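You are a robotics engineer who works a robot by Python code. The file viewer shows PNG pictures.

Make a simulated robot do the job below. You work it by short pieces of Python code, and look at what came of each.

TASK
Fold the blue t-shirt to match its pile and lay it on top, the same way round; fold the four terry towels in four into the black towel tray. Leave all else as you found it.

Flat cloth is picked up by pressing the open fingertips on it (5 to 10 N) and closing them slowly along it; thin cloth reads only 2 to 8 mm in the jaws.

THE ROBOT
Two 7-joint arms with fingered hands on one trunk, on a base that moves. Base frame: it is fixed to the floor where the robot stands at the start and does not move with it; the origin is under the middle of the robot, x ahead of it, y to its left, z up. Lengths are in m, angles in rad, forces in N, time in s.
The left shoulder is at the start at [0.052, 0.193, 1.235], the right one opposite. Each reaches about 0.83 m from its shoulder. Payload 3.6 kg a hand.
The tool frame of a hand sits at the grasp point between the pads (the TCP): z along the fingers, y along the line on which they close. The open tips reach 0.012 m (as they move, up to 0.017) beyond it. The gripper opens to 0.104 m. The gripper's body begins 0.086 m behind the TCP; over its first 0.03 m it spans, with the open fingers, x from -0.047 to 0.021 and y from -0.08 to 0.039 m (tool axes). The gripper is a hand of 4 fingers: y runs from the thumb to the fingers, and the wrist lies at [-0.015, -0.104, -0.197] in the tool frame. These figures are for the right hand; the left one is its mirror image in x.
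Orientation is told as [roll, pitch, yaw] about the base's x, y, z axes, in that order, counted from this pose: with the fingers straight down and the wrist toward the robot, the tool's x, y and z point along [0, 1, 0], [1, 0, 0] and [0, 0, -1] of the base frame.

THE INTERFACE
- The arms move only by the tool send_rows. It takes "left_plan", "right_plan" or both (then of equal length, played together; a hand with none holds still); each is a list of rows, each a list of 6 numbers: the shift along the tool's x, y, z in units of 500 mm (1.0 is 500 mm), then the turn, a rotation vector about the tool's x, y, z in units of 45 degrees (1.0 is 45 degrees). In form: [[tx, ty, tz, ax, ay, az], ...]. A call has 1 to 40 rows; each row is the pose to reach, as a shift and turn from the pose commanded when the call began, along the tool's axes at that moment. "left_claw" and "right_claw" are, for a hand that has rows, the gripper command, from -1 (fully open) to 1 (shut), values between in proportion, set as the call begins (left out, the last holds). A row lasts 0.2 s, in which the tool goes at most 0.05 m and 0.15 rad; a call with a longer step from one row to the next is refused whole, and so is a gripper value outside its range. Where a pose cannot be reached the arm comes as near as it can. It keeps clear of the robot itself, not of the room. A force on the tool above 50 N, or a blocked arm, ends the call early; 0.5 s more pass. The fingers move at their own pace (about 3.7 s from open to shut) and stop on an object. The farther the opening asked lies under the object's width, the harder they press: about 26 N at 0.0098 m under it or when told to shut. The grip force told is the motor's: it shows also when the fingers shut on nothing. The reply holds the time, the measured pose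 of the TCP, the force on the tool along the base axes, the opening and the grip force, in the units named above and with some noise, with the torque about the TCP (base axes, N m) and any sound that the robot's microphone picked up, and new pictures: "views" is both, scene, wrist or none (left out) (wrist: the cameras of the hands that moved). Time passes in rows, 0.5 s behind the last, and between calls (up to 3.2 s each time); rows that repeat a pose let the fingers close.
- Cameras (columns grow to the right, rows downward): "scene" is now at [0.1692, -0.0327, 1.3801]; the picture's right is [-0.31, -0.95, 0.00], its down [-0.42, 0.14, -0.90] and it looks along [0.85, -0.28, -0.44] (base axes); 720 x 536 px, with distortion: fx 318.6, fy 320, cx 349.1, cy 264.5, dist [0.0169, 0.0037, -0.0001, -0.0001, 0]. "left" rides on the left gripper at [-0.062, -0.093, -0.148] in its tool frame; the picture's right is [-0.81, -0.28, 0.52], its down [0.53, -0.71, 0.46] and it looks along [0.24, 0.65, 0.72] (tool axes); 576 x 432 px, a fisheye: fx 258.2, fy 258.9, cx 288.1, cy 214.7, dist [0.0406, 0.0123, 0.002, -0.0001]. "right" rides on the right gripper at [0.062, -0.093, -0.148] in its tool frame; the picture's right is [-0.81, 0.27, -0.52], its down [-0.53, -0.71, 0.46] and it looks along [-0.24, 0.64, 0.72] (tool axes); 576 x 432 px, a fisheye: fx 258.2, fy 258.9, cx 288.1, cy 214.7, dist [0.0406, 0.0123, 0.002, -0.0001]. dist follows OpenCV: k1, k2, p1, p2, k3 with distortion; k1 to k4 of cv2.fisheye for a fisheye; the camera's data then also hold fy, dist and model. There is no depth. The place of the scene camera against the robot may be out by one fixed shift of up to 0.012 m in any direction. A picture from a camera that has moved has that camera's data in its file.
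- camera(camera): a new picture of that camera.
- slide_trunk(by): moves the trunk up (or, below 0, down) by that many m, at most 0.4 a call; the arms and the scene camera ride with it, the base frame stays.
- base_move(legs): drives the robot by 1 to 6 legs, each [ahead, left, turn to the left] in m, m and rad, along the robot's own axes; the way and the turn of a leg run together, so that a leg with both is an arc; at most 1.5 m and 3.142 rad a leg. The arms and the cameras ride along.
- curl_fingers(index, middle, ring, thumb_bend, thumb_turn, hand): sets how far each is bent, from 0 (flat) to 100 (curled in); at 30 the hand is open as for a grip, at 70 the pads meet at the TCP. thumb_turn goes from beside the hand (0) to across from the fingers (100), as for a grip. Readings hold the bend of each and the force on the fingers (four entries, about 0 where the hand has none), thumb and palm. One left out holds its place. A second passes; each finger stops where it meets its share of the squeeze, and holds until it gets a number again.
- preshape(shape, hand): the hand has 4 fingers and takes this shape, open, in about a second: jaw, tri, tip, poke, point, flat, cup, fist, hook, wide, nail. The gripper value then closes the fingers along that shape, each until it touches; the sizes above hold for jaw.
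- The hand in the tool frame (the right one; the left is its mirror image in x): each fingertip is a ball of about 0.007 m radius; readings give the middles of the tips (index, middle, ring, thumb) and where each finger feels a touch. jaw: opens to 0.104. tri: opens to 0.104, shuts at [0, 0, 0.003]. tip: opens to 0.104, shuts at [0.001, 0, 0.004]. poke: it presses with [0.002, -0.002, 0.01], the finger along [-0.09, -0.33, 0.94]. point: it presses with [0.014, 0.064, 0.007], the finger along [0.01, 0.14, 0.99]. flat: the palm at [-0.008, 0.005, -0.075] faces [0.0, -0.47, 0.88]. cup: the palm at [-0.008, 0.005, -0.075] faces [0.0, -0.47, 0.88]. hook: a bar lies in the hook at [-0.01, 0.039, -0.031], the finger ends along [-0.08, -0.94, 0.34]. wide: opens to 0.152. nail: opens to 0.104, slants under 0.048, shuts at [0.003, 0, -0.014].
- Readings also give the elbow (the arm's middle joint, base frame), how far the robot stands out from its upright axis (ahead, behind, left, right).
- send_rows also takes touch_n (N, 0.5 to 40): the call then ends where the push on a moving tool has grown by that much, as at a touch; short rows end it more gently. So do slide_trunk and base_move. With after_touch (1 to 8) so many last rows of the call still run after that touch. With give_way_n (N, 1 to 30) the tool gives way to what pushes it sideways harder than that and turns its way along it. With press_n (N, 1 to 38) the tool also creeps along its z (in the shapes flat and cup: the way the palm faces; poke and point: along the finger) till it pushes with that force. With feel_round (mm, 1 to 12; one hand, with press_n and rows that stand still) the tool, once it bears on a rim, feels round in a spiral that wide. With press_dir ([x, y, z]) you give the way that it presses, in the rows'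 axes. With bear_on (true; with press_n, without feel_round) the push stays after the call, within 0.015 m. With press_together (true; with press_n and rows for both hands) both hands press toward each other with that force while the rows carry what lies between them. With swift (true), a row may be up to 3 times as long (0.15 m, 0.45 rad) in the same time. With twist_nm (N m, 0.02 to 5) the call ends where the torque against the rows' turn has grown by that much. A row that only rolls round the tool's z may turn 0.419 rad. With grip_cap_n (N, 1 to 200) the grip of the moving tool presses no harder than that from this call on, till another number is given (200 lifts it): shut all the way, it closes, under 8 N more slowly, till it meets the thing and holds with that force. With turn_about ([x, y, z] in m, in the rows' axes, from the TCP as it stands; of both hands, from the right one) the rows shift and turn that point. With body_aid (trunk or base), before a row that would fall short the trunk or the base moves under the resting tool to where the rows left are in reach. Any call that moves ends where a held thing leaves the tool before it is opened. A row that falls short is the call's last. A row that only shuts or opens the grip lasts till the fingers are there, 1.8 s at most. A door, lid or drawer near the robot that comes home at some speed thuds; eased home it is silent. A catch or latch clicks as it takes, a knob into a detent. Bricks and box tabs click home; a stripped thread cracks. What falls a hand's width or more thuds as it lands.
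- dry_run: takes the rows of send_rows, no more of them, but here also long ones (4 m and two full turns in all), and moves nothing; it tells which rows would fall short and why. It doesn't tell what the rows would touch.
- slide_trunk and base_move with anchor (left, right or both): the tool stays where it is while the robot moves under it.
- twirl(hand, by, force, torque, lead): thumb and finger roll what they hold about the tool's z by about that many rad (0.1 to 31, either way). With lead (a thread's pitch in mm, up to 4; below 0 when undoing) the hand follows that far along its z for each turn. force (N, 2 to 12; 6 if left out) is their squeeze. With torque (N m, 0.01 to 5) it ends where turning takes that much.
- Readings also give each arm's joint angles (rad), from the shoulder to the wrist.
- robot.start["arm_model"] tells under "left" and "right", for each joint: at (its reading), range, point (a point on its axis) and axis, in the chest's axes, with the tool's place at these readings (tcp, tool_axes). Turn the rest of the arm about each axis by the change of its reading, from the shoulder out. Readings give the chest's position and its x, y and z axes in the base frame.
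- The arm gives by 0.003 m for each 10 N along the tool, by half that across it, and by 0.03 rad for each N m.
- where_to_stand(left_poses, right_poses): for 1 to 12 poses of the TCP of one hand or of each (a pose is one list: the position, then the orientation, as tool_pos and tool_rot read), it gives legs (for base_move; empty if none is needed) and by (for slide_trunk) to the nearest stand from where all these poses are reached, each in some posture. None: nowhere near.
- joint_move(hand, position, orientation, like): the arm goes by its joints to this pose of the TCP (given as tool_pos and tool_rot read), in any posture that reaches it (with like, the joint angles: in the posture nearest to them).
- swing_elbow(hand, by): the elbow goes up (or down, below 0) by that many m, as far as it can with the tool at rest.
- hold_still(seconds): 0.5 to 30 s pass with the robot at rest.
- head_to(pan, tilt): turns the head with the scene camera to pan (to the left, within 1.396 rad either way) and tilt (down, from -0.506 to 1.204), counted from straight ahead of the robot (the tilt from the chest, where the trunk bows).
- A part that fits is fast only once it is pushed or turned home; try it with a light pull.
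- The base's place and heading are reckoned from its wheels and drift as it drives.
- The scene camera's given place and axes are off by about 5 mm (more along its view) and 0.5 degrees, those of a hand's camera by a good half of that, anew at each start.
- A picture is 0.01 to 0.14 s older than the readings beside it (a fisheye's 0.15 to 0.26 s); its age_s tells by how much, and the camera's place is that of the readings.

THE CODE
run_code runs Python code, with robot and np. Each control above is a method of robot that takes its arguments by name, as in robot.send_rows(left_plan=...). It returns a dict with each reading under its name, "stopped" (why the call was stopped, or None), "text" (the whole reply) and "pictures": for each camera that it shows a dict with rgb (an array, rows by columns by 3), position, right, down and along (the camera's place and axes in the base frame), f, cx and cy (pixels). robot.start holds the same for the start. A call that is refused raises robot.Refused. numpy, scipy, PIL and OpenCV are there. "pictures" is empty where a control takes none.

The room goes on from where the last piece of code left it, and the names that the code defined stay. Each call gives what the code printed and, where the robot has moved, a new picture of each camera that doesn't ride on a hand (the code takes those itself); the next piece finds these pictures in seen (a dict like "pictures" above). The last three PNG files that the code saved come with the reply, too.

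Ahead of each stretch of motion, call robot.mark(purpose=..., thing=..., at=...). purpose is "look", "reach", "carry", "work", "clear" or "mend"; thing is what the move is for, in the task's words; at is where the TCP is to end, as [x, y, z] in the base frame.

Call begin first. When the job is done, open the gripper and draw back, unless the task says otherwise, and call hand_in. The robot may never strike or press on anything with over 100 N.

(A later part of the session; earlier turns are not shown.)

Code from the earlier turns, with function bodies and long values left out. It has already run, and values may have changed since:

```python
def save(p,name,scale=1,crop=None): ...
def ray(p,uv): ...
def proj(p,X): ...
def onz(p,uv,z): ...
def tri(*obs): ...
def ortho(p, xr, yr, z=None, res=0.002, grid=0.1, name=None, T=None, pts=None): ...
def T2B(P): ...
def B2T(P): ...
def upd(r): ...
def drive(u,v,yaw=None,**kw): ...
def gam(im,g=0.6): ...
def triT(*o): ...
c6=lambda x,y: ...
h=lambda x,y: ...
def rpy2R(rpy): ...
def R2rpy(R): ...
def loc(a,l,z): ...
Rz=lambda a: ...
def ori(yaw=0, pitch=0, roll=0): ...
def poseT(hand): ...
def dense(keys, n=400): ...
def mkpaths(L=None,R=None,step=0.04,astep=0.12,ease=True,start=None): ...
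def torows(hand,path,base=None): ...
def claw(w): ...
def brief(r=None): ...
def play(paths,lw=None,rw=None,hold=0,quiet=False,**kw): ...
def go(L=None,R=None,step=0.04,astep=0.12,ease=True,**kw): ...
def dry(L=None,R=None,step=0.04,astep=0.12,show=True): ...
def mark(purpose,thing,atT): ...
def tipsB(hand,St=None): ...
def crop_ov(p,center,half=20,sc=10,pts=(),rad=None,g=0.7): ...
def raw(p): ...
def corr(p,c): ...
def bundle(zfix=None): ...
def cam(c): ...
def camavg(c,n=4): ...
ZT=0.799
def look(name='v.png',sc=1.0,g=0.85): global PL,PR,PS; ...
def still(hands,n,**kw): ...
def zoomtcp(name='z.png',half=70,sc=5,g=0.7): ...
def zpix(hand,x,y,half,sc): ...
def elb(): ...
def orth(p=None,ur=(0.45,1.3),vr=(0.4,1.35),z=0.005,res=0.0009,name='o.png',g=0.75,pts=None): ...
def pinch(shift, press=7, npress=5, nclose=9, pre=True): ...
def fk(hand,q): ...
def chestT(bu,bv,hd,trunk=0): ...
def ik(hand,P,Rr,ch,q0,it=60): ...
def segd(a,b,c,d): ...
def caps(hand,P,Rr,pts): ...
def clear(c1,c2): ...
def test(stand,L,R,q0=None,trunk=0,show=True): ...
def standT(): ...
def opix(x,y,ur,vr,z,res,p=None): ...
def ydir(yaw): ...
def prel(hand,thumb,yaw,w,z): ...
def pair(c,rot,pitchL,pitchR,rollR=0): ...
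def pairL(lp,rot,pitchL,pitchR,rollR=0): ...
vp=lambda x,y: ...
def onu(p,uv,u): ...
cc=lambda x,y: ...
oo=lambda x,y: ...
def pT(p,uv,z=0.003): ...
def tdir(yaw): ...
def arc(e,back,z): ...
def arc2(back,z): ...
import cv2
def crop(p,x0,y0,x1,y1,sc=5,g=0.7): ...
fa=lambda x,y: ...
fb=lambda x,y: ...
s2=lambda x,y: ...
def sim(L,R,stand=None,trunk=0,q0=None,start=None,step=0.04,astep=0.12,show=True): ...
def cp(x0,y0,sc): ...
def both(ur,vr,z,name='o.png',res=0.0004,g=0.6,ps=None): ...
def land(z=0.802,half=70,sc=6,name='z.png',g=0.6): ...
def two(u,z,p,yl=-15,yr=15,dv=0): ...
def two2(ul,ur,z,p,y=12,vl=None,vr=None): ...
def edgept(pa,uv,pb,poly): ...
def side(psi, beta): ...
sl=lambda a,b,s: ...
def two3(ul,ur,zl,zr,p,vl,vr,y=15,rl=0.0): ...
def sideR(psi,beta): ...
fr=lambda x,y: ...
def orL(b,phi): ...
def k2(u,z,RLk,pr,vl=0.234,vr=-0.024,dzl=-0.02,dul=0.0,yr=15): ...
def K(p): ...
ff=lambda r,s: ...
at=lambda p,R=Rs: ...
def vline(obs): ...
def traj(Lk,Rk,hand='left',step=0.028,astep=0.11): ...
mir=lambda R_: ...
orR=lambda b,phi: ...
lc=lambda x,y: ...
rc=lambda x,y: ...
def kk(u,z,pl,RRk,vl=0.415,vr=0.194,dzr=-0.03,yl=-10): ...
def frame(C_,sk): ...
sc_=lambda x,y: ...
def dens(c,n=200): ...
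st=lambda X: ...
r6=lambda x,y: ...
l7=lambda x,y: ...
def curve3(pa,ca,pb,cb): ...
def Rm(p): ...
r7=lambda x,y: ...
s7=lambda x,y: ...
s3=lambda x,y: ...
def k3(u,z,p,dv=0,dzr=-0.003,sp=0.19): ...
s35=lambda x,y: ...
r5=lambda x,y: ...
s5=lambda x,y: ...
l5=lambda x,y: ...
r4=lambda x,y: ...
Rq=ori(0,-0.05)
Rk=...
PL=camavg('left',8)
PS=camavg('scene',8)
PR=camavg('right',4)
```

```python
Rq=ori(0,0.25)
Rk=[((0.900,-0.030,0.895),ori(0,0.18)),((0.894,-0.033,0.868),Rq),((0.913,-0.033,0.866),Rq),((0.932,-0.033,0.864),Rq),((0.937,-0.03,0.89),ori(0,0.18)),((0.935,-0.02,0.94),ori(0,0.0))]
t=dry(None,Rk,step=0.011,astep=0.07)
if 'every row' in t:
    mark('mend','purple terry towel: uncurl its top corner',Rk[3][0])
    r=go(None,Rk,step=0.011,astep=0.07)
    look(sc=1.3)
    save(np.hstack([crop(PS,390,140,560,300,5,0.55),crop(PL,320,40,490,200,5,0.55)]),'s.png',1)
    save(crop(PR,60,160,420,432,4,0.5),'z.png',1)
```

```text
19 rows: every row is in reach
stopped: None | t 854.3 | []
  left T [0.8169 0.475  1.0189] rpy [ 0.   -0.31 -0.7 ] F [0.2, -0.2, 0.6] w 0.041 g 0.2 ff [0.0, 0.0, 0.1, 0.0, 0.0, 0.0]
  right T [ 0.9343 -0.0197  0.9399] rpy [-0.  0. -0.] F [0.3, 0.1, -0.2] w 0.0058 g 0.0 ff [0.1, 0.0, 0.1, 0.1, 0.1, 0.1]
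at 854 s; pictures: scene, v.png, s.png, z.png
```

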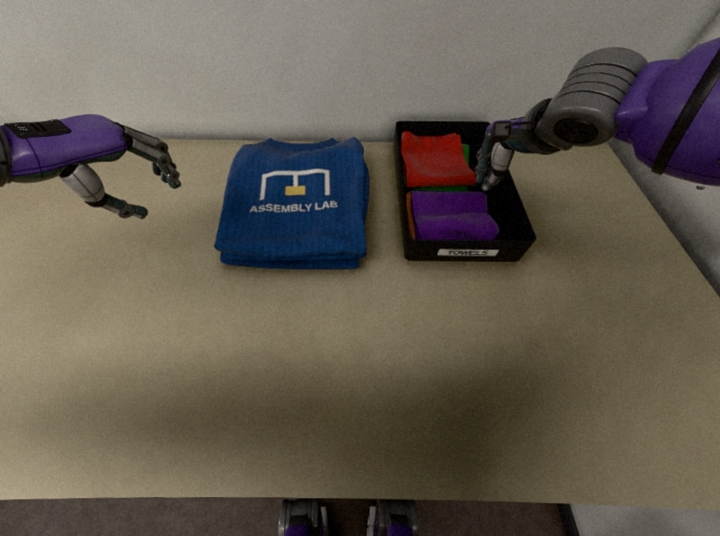

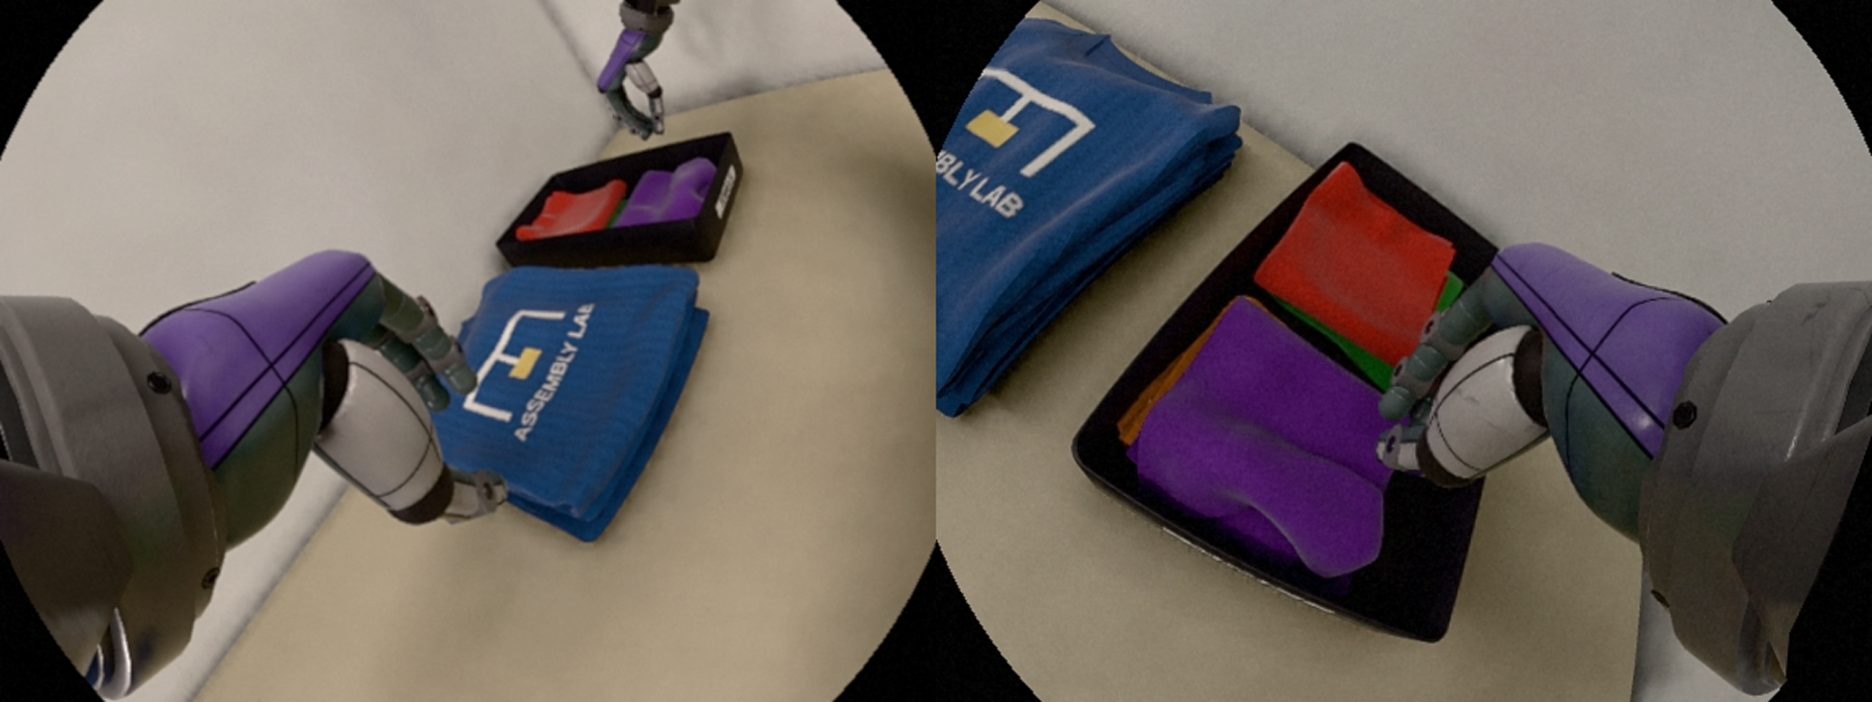

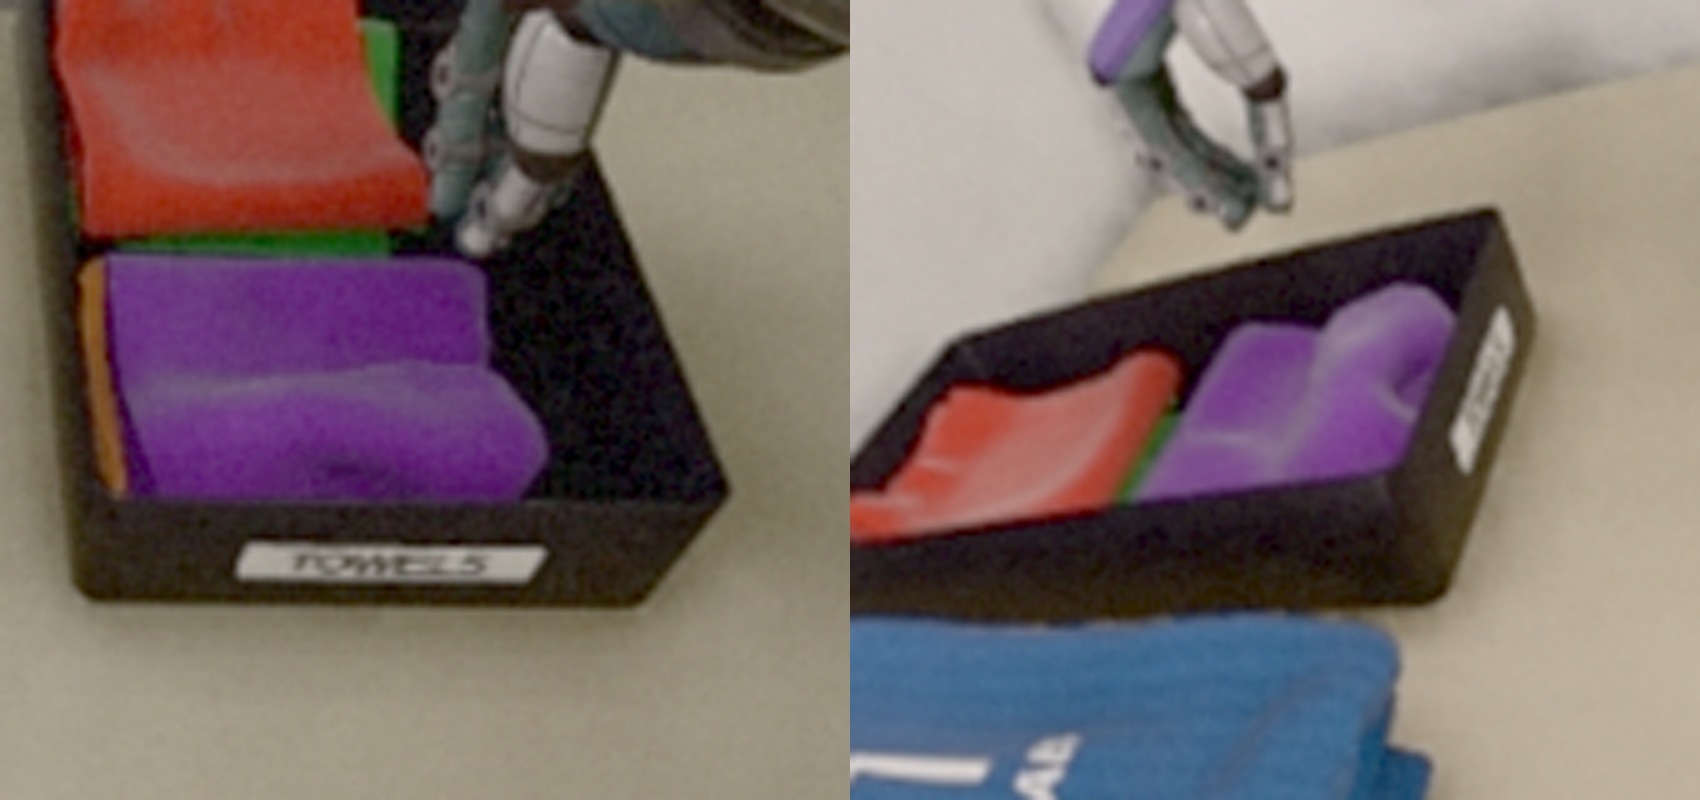

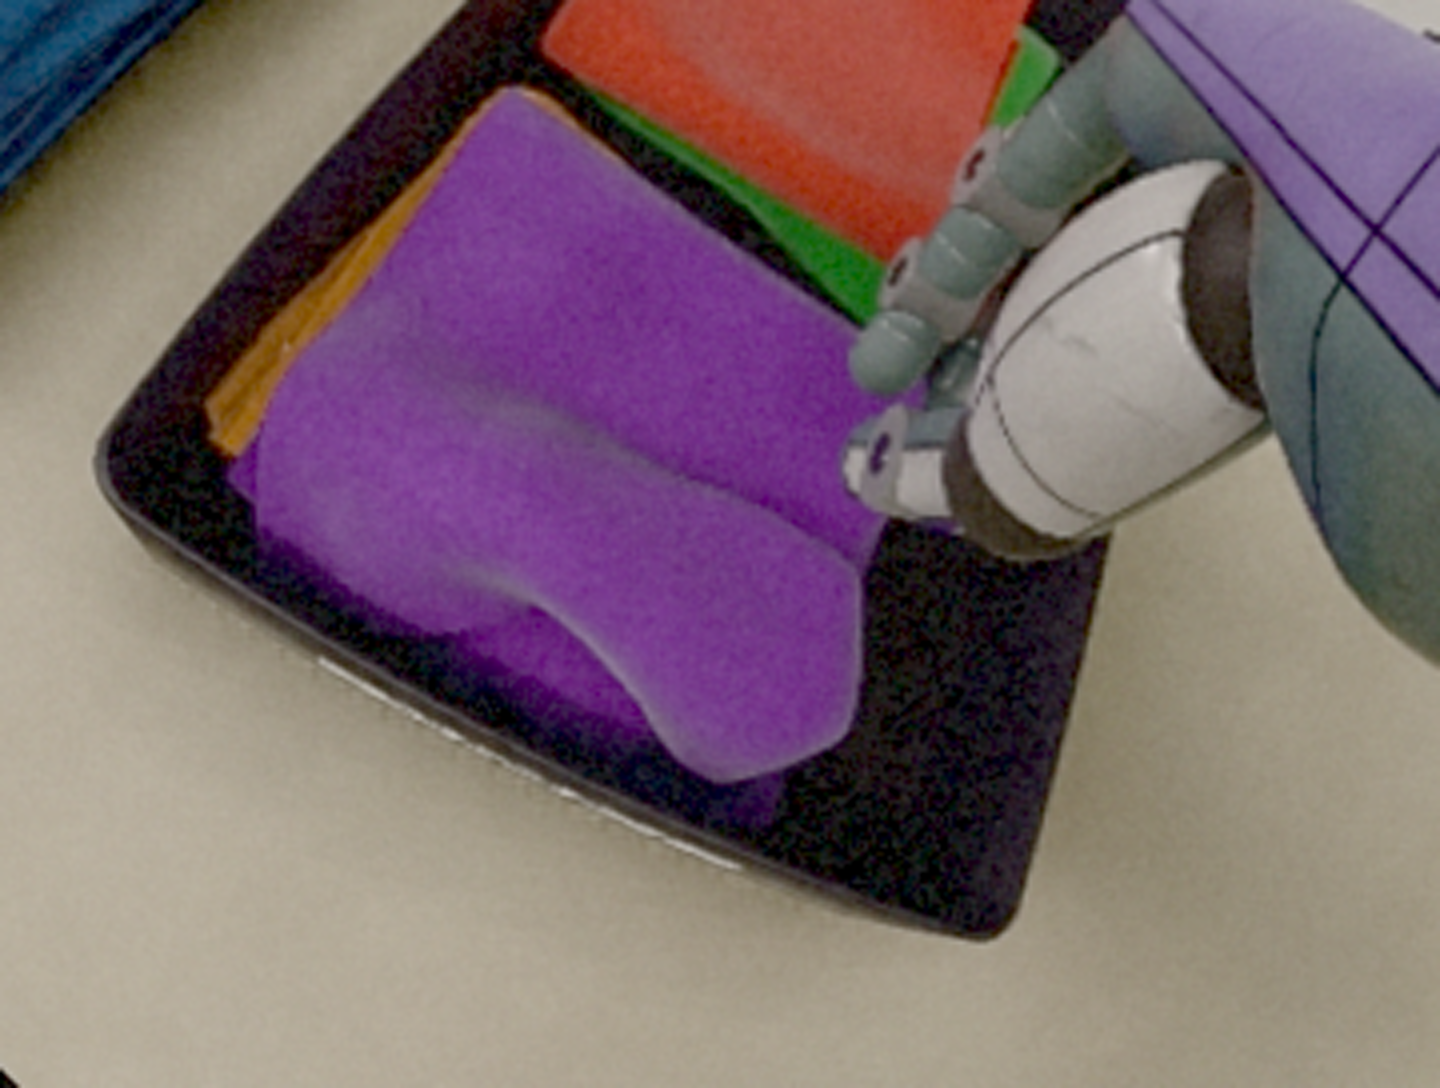

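```python
for n,p,zz in [('front',(480,585),0.85),('front',(530,600),0.85),('front',(600,655),0.852),('front',(650,720),0.852),('front',(720,780),0.852),('back',(560,420),0.853),('back',(680,480),0.855),('back',(790,525),0.855),('back',(858,570),0.855),('edge',(420,638),0.84),('rim',(400,672),0.867),('rim',(600,790),0.867),('fold',(700,215),0.853)]:
    print(n,np.round(pT(PR,r4(*p),zz-ZT),3))
print(triT((PS,s5(495,372)),(PR,r4(858,570)),(PL,l5(1335,310))), triT((PS,s5(547,455)),(PR,r4(850,725)),(PL,l5(1410,283))))
```

```text
front [0.891 0.027 0.85 ]
front [0.893 0.015 0.85 ]
front [ 0.889 -0.004  0.852]
front [ 0.881 -0.021  0.852]
front [ 0.875 -0.042  0.852]
back [0.934 0.028 0.853]
back [ 0.936 -0.004  0.855]
back [ 0.939 -0.034  0.855]
back [ 0.937 -0.056  0.855]
edge [0.875 0.033 0.84 ]
rim [0.863 0.034 0.867]
rim [ 0.86  -0.013  0.867]
fold [1.007 0.023 0.853]
(array([ 0.9374, -0.0567,  0.8547]), [[-0.5, -1.3], [0.8, 0.3], [1.0, 0.5]]) (array([ 0.8986, -0.0679,  0.8544]), [[0.0, -2.6], [0.2, 0.7], [1.6, 1.0]])
at 854 s; pictures: none, as the robot has not moved
```

```python
Rq=ori(0,-0.05)
mark('mend','purple terry towel: take up its top half',(0.917,0.009,0.856))
r=go(None,[((0.922,0.003,0.91),Rq),((0.917,0.009,0.888),Rq)],step=0.008,astep=0.07,rw=0.056)
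r=go(None,[((0.917,0.009,0.8555),Rq)],step=0.006,astep=0.07,touch_n=2)
print(np.round(B2T(tipsB('right')),4))
look(sc=1.3)
save(np.hstack([crop(PS,390,140,560,300,5,0.55),crop(PL,340,60,470,190,6,0.55)[:780].copy() if False else cv2.resize(crop(PL,350,70,460,170,8,0.5),(880,800))]),'s.png',1)
save(crop(PR,60,160,420,432,4,0.5),'z.png',1)
```

```text
stopped: None | t 856.4 | []
  left T [0.8169 0.475  1.0189] rpy [ 0.   -0.31 -0.7 ] F [0.5, -0.1, 0.5] w 0.041 g 0.0 ff [0.0, 0.0, 0.0, 0.1, 0.1, 0.0]
  right T [0.9172 0.009  0.888 ] rpy [ 0.   -0.05  0.  ] F [0.4, 0.2, 0.1] w 0.0547 g 0.0 ff [0.0, 0.1, 0.0, 0.0, 0.1, 0.0]
stopped: None | t 858.4 | []
  left T [0.8169 0.475  1.019 ] rpy [ 0.   -0.31 -0.7 ] F [0.4, -0.2, 0.5] w 0.041 g 0.0 ff [0.1, 0.1, 0.0, 0.0, 0.0, 0.0]
  right T [0.9176 0.0088 0.8558] rpy [ 0.   -0.05  0.  ] F [0.3, 0.1, 0.1] w 0.0547 g 0.1 ff [0.0, 0.0, 0.1, 0.0, 0.0, 0.0]
[[ 0.9525  0.0149  0.8535]
 [ 0.9524 -0.0026  0.8544]
 [ 0.9528 -0.0189  0.8582]
 [ 0.8818  0.009   0.8514]]
at 858 s; pictures: scene, v.png, s.png, z.png
```

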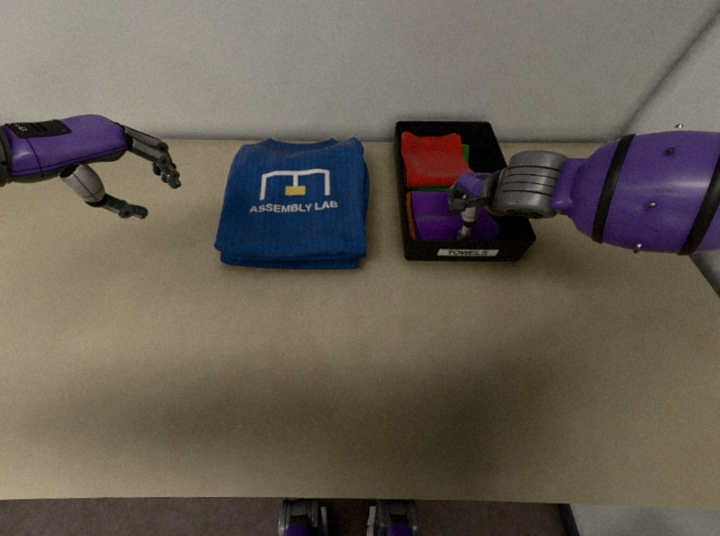

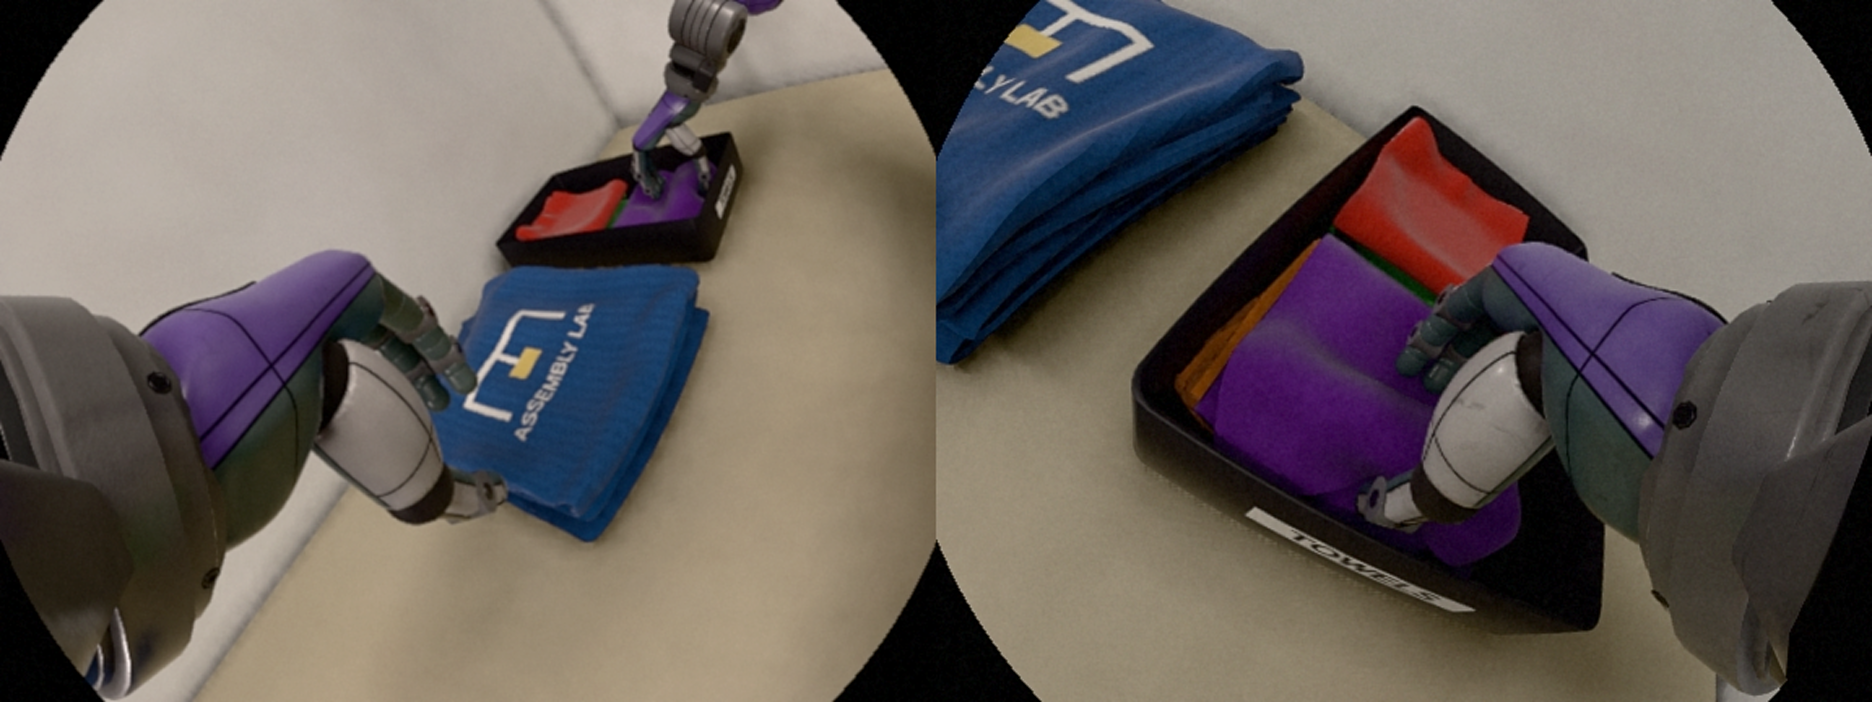

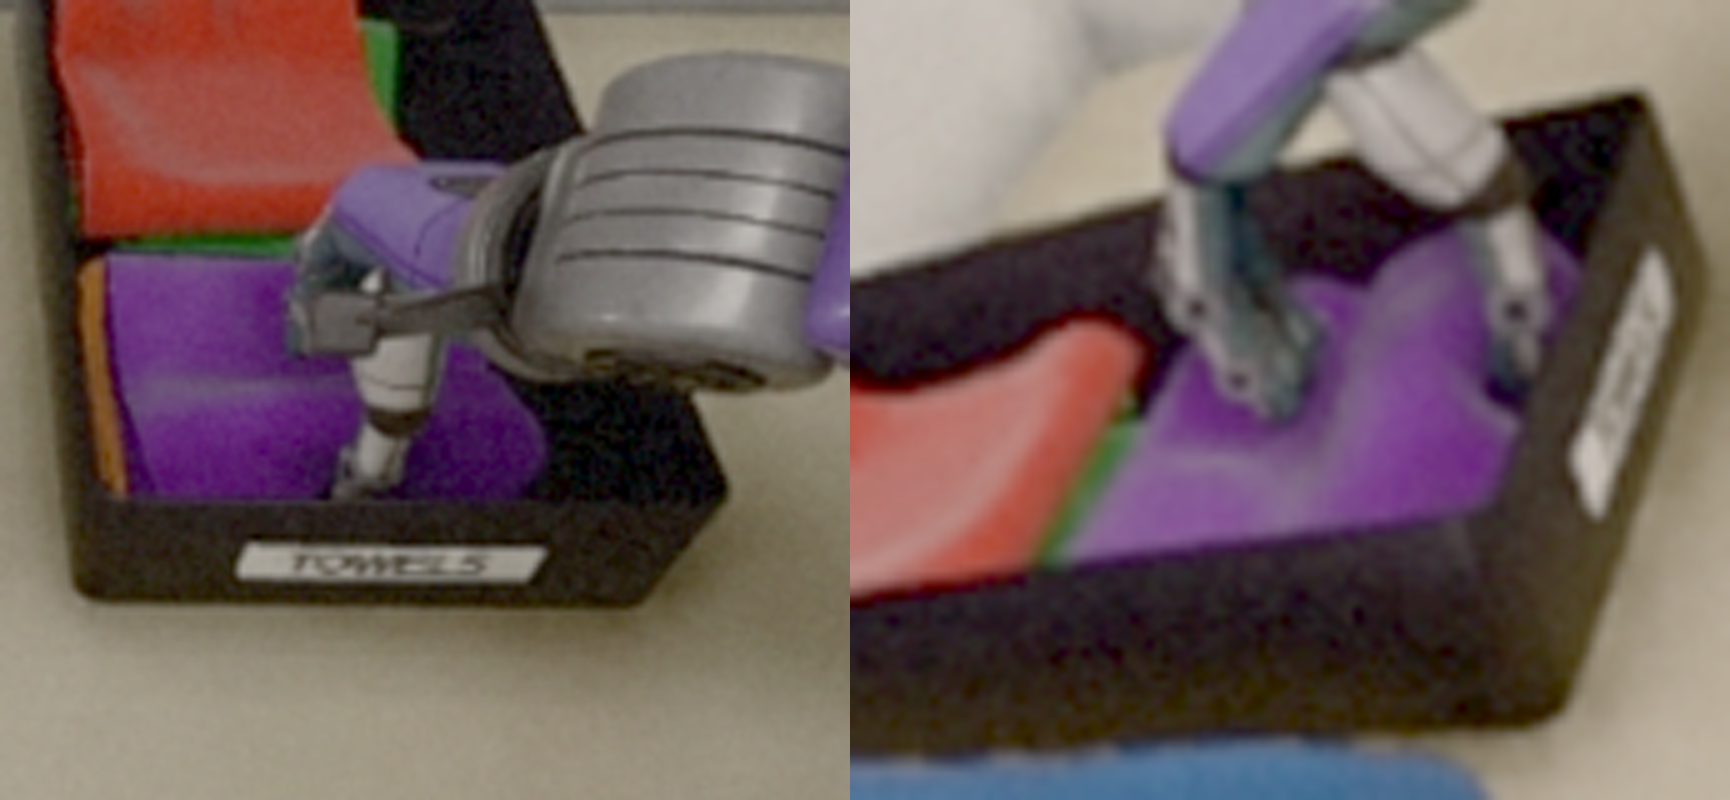

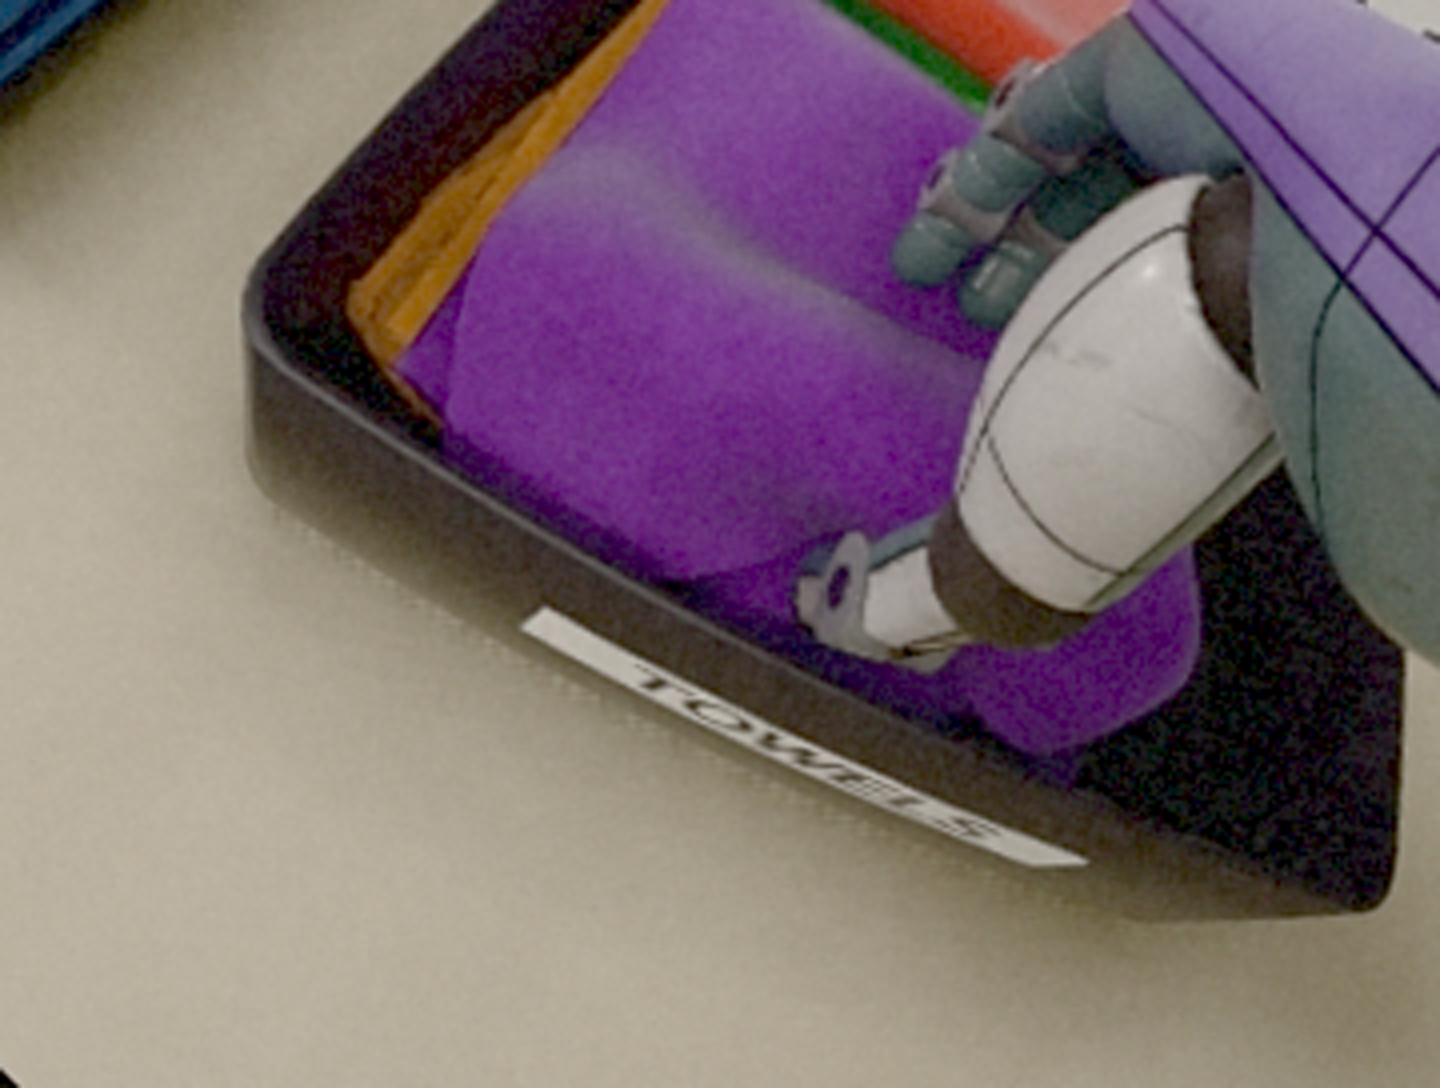

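```python
Pr,Rr_=poseT('right')
rows=[list(map(float,np.r_[Rr_.T@np.array([0.010*min(1,(i+1)/9),0,-0.006*min(1,(i+1)/3)])/0.5,0,0,0])) for i in range(12)]
r=upd(robot.send_rows(right_plan=rows,right_claw=1)); brief(r)
look(sc=1.3)
save(np.hstack([crop(PS,390,140,560,300,5,0.55),cv2.resize(crop(PL,350,70,460,170,8,0.5),(880,800))]),'s.png',1)
```

```text
stopped: None | t 861.3 | []
  left T [0.8168 0.4751 1.019 ] rpy [ 0.   -0.31 -0.7 ] F [0.4, 0.0, 0.6] w 0.041 g 0.1 ff [0.1, 0.0, 0.1, 0.0, 0.0, 0.0]
  right T [0.9269 0.009  0.8497] rpy [ 0.   -0.05  0.  ] F [0.8, 0.3, 1.6] w 0.0 g 25.6 ff [0.0, 0.0, 0.0, 0.0, 0.1, 0.0]
at 861 s; pictures: scene, v.png, s.png
```

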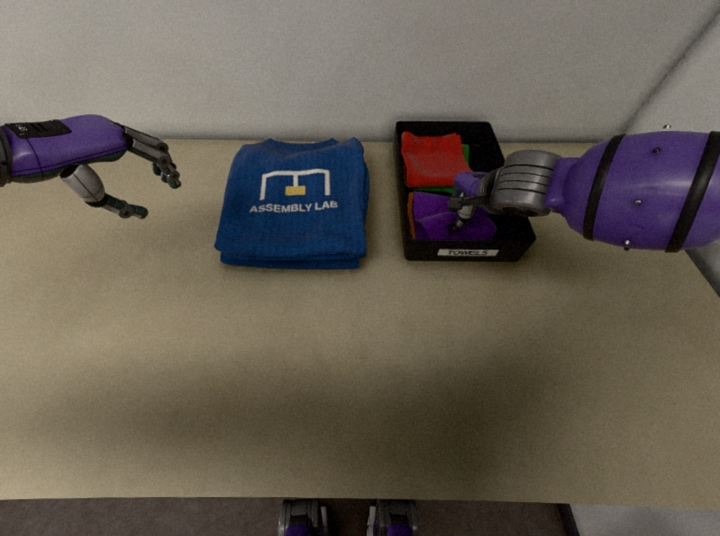

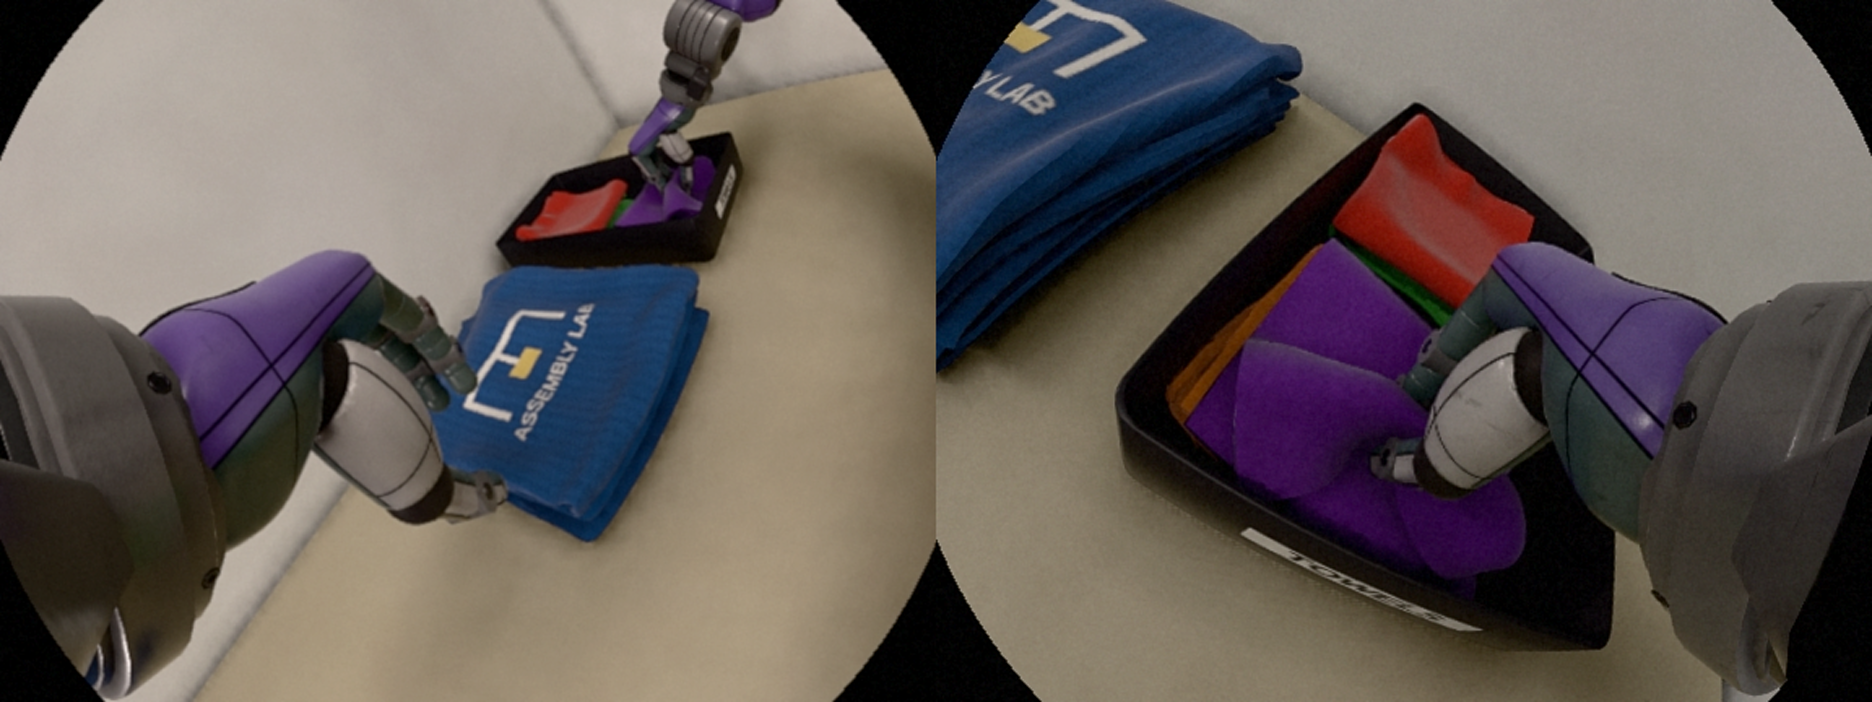

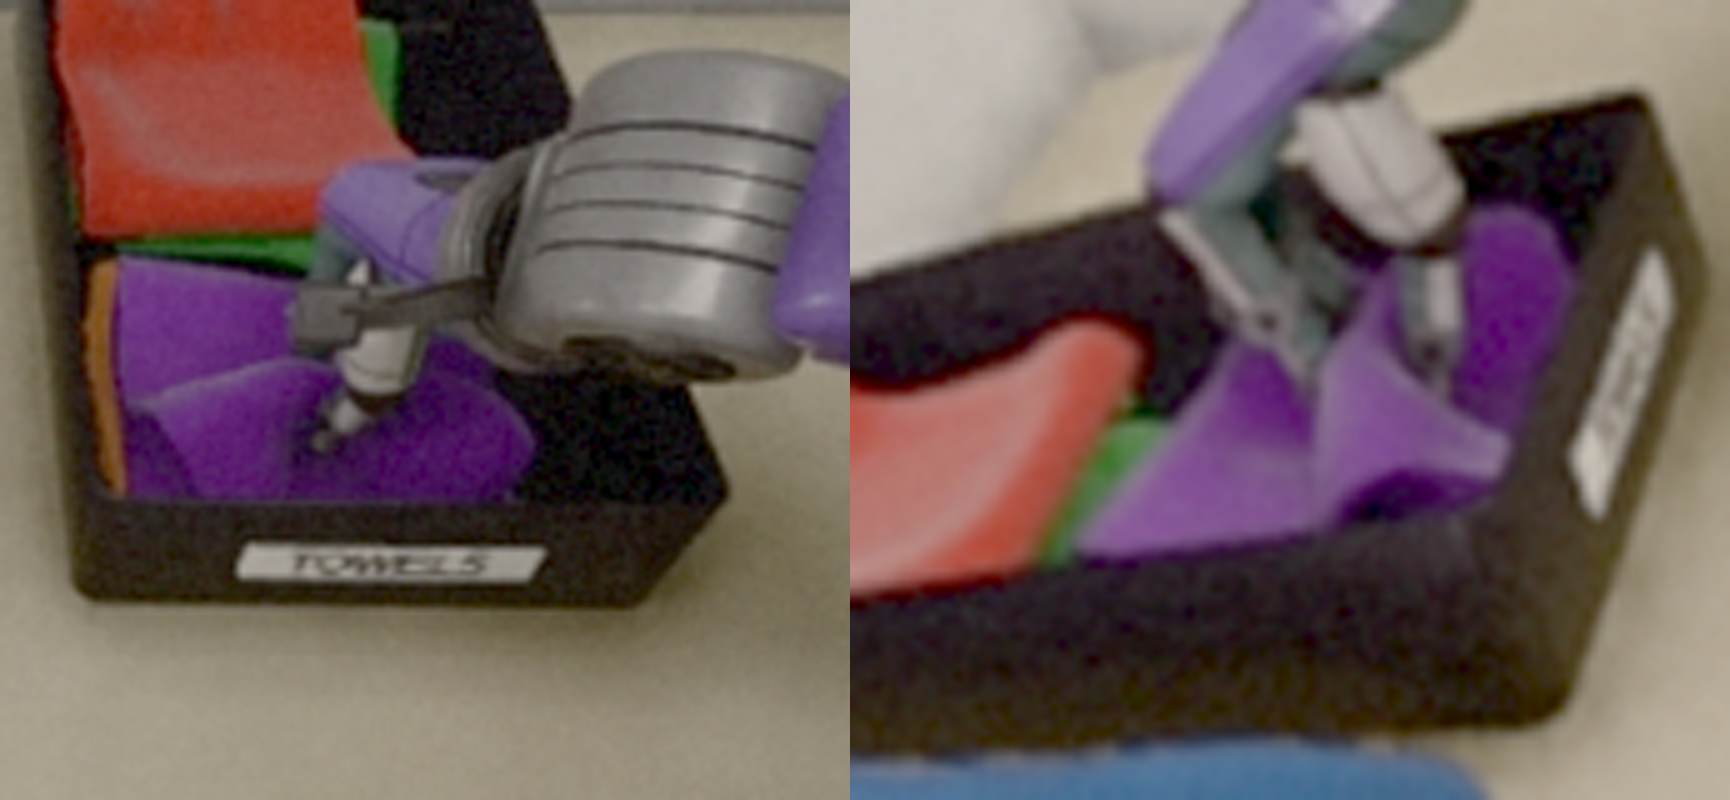

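```python
print(poseT('right'), poseT('left'))
look()
```

```text
(array([0.9269, 0.009 , 0.8497]), array([[-0.0032,  0.9987,  0.051 ],
       [ 1.    ,  0.003 ,  0.0032],
       [ 0.003 ,  0.051 , -0.9987]])) (array([0.8168, 0.4751, 1.019 ]), array([[ 0.6404,  0.7321,  0.2321],
       [ 0.7681, -0.6104, -0.1935],
       [ 0.    ,  0.3022, -0.9532]]))
at 861 s; pictures: v.png
```

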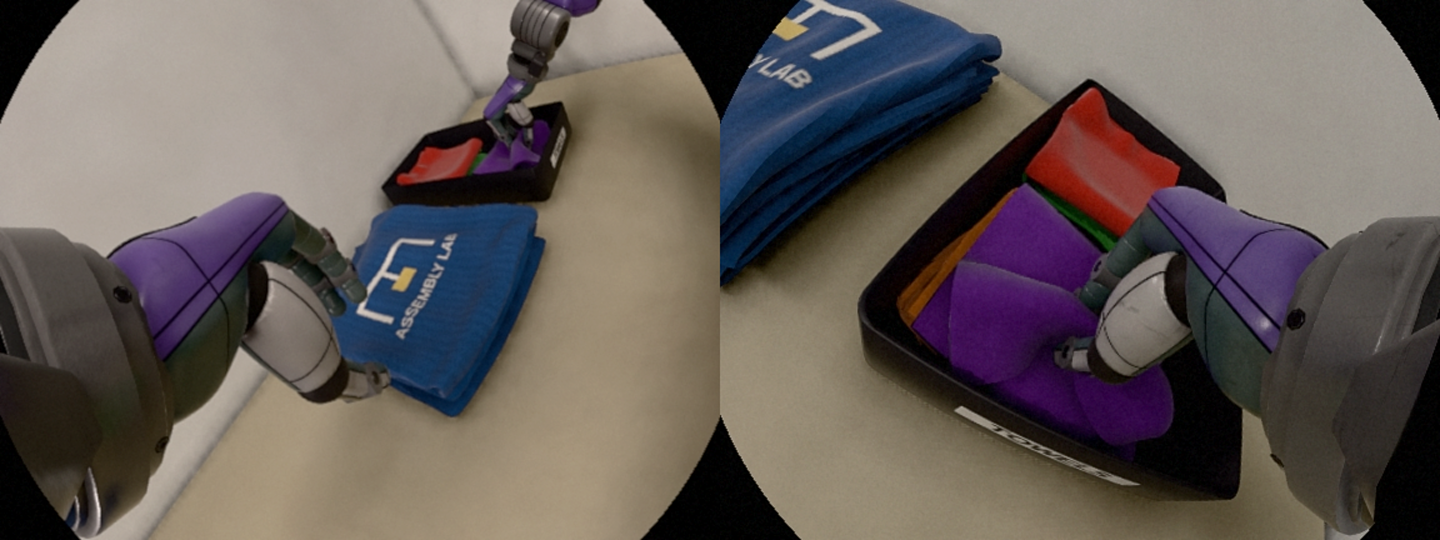

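```python
save(PS['rgb'],'s.png',1.6)
save(crop(PL,290,60,480,180,6),'l.png',1)
save(crop(PR,100,110,420,400,3.5),'r.png',1)
```

```text
at 861 s; pictures: s.png, l.png, r.png
```

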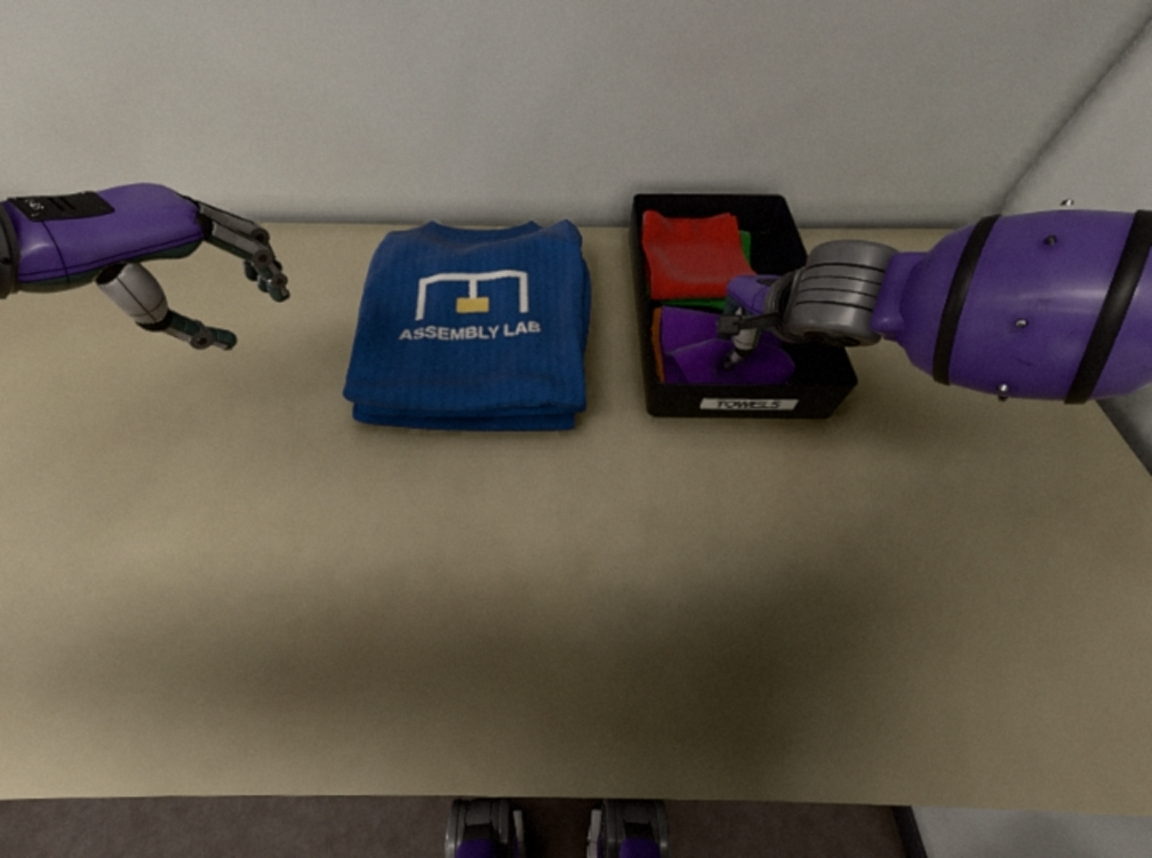

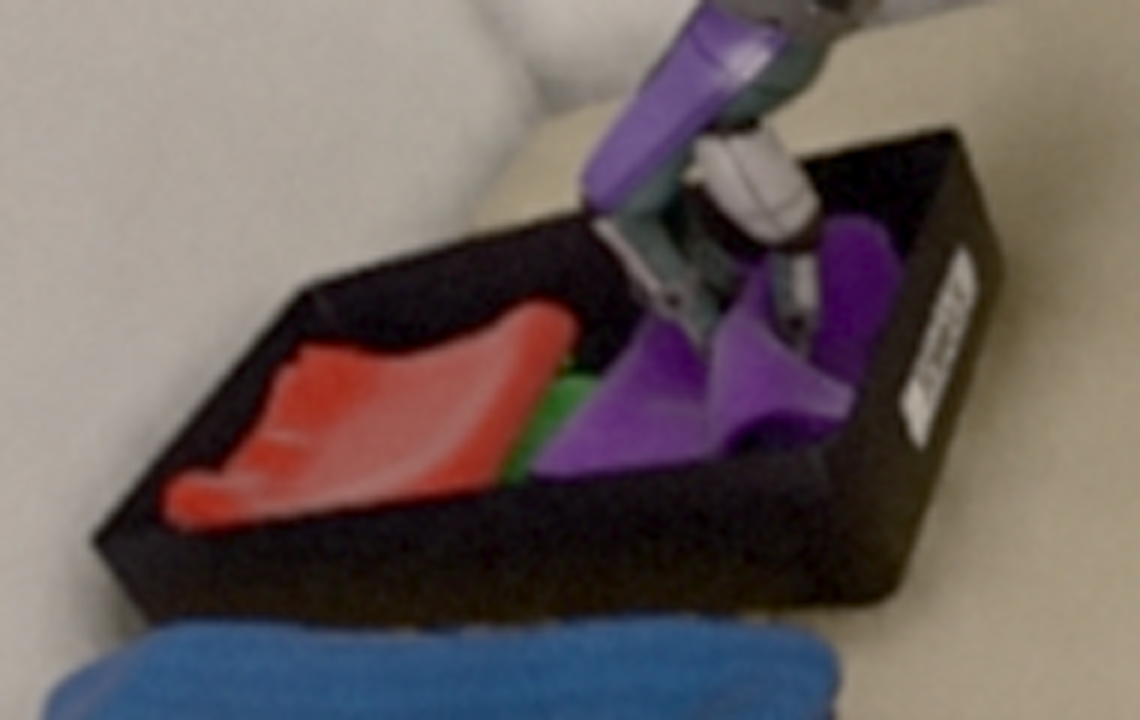

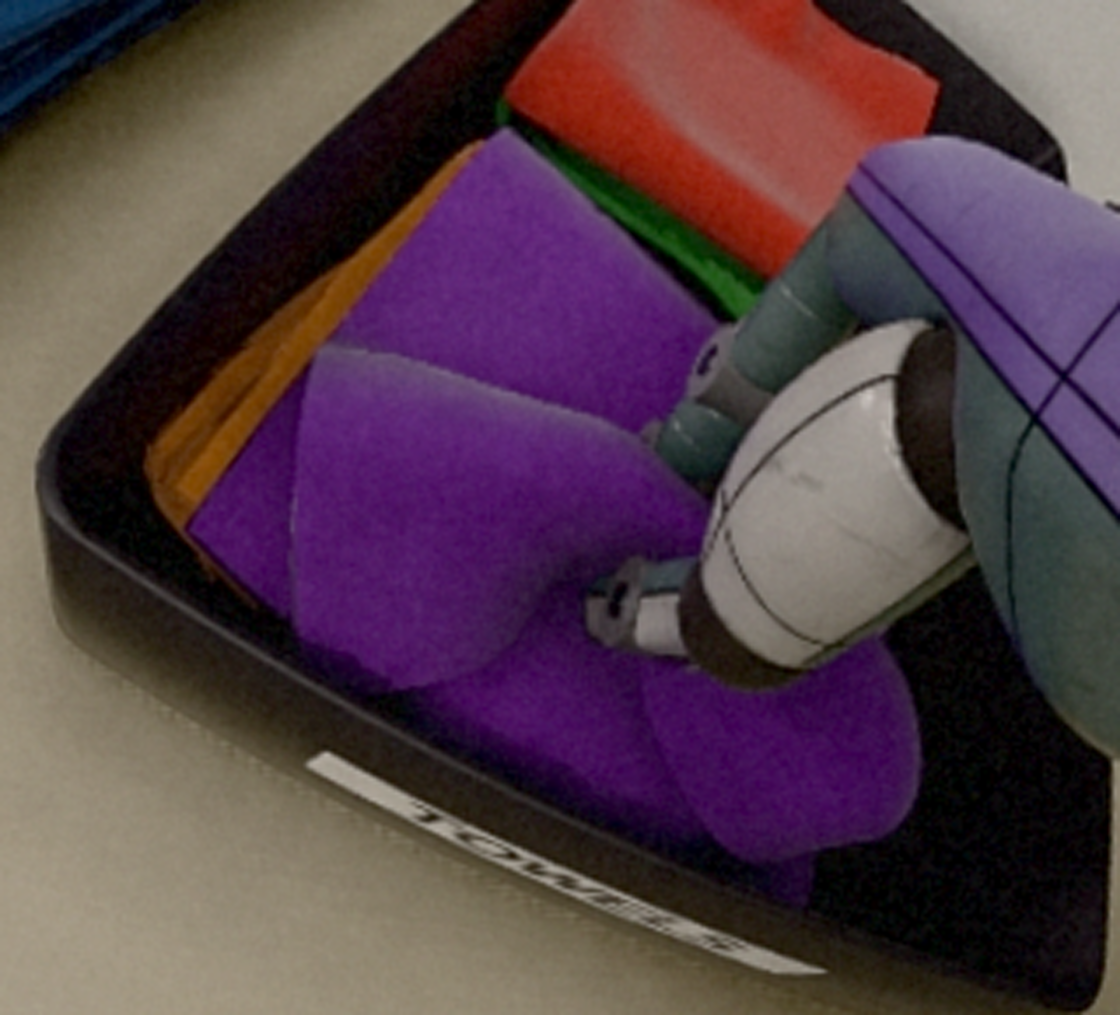

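```python
mark('mend','purple towel',(0.945,0.008,0.905))
r=go(R=[((0.932,0.009,0.88),ori(0,-0.02)),((0.945,0.008,0.905),ori(0,0.05))],step=0.015)
look()
save(crop(PL,290,40,480,180,6),'l.png',1)
save(crop(PR,100,110,420,400,3.5),'r.png',1)
```

```text
stopped: None | t 862.6 | []
  left T [0.817  0.4751 1.019 ] rpy [ 0.   -0.31 -0.7 ] F [0.2, -0.3, 0.5] w 0.041 g 0.0 ff [0.0, 0.0, 0.0, 0.0, 0.0, 0.0]
  right T [0.9447 0.0085 0.9046] rpy [-0.    0.05 -0.  ] F [0.6, 0.2, -0.4] w 0.0 g 25.6 ff [0.0, 0.1, 0.0, 0.1, 0.0, 0.0]
at 863 s; pictures: scene, v.png, l.png, r.png
```

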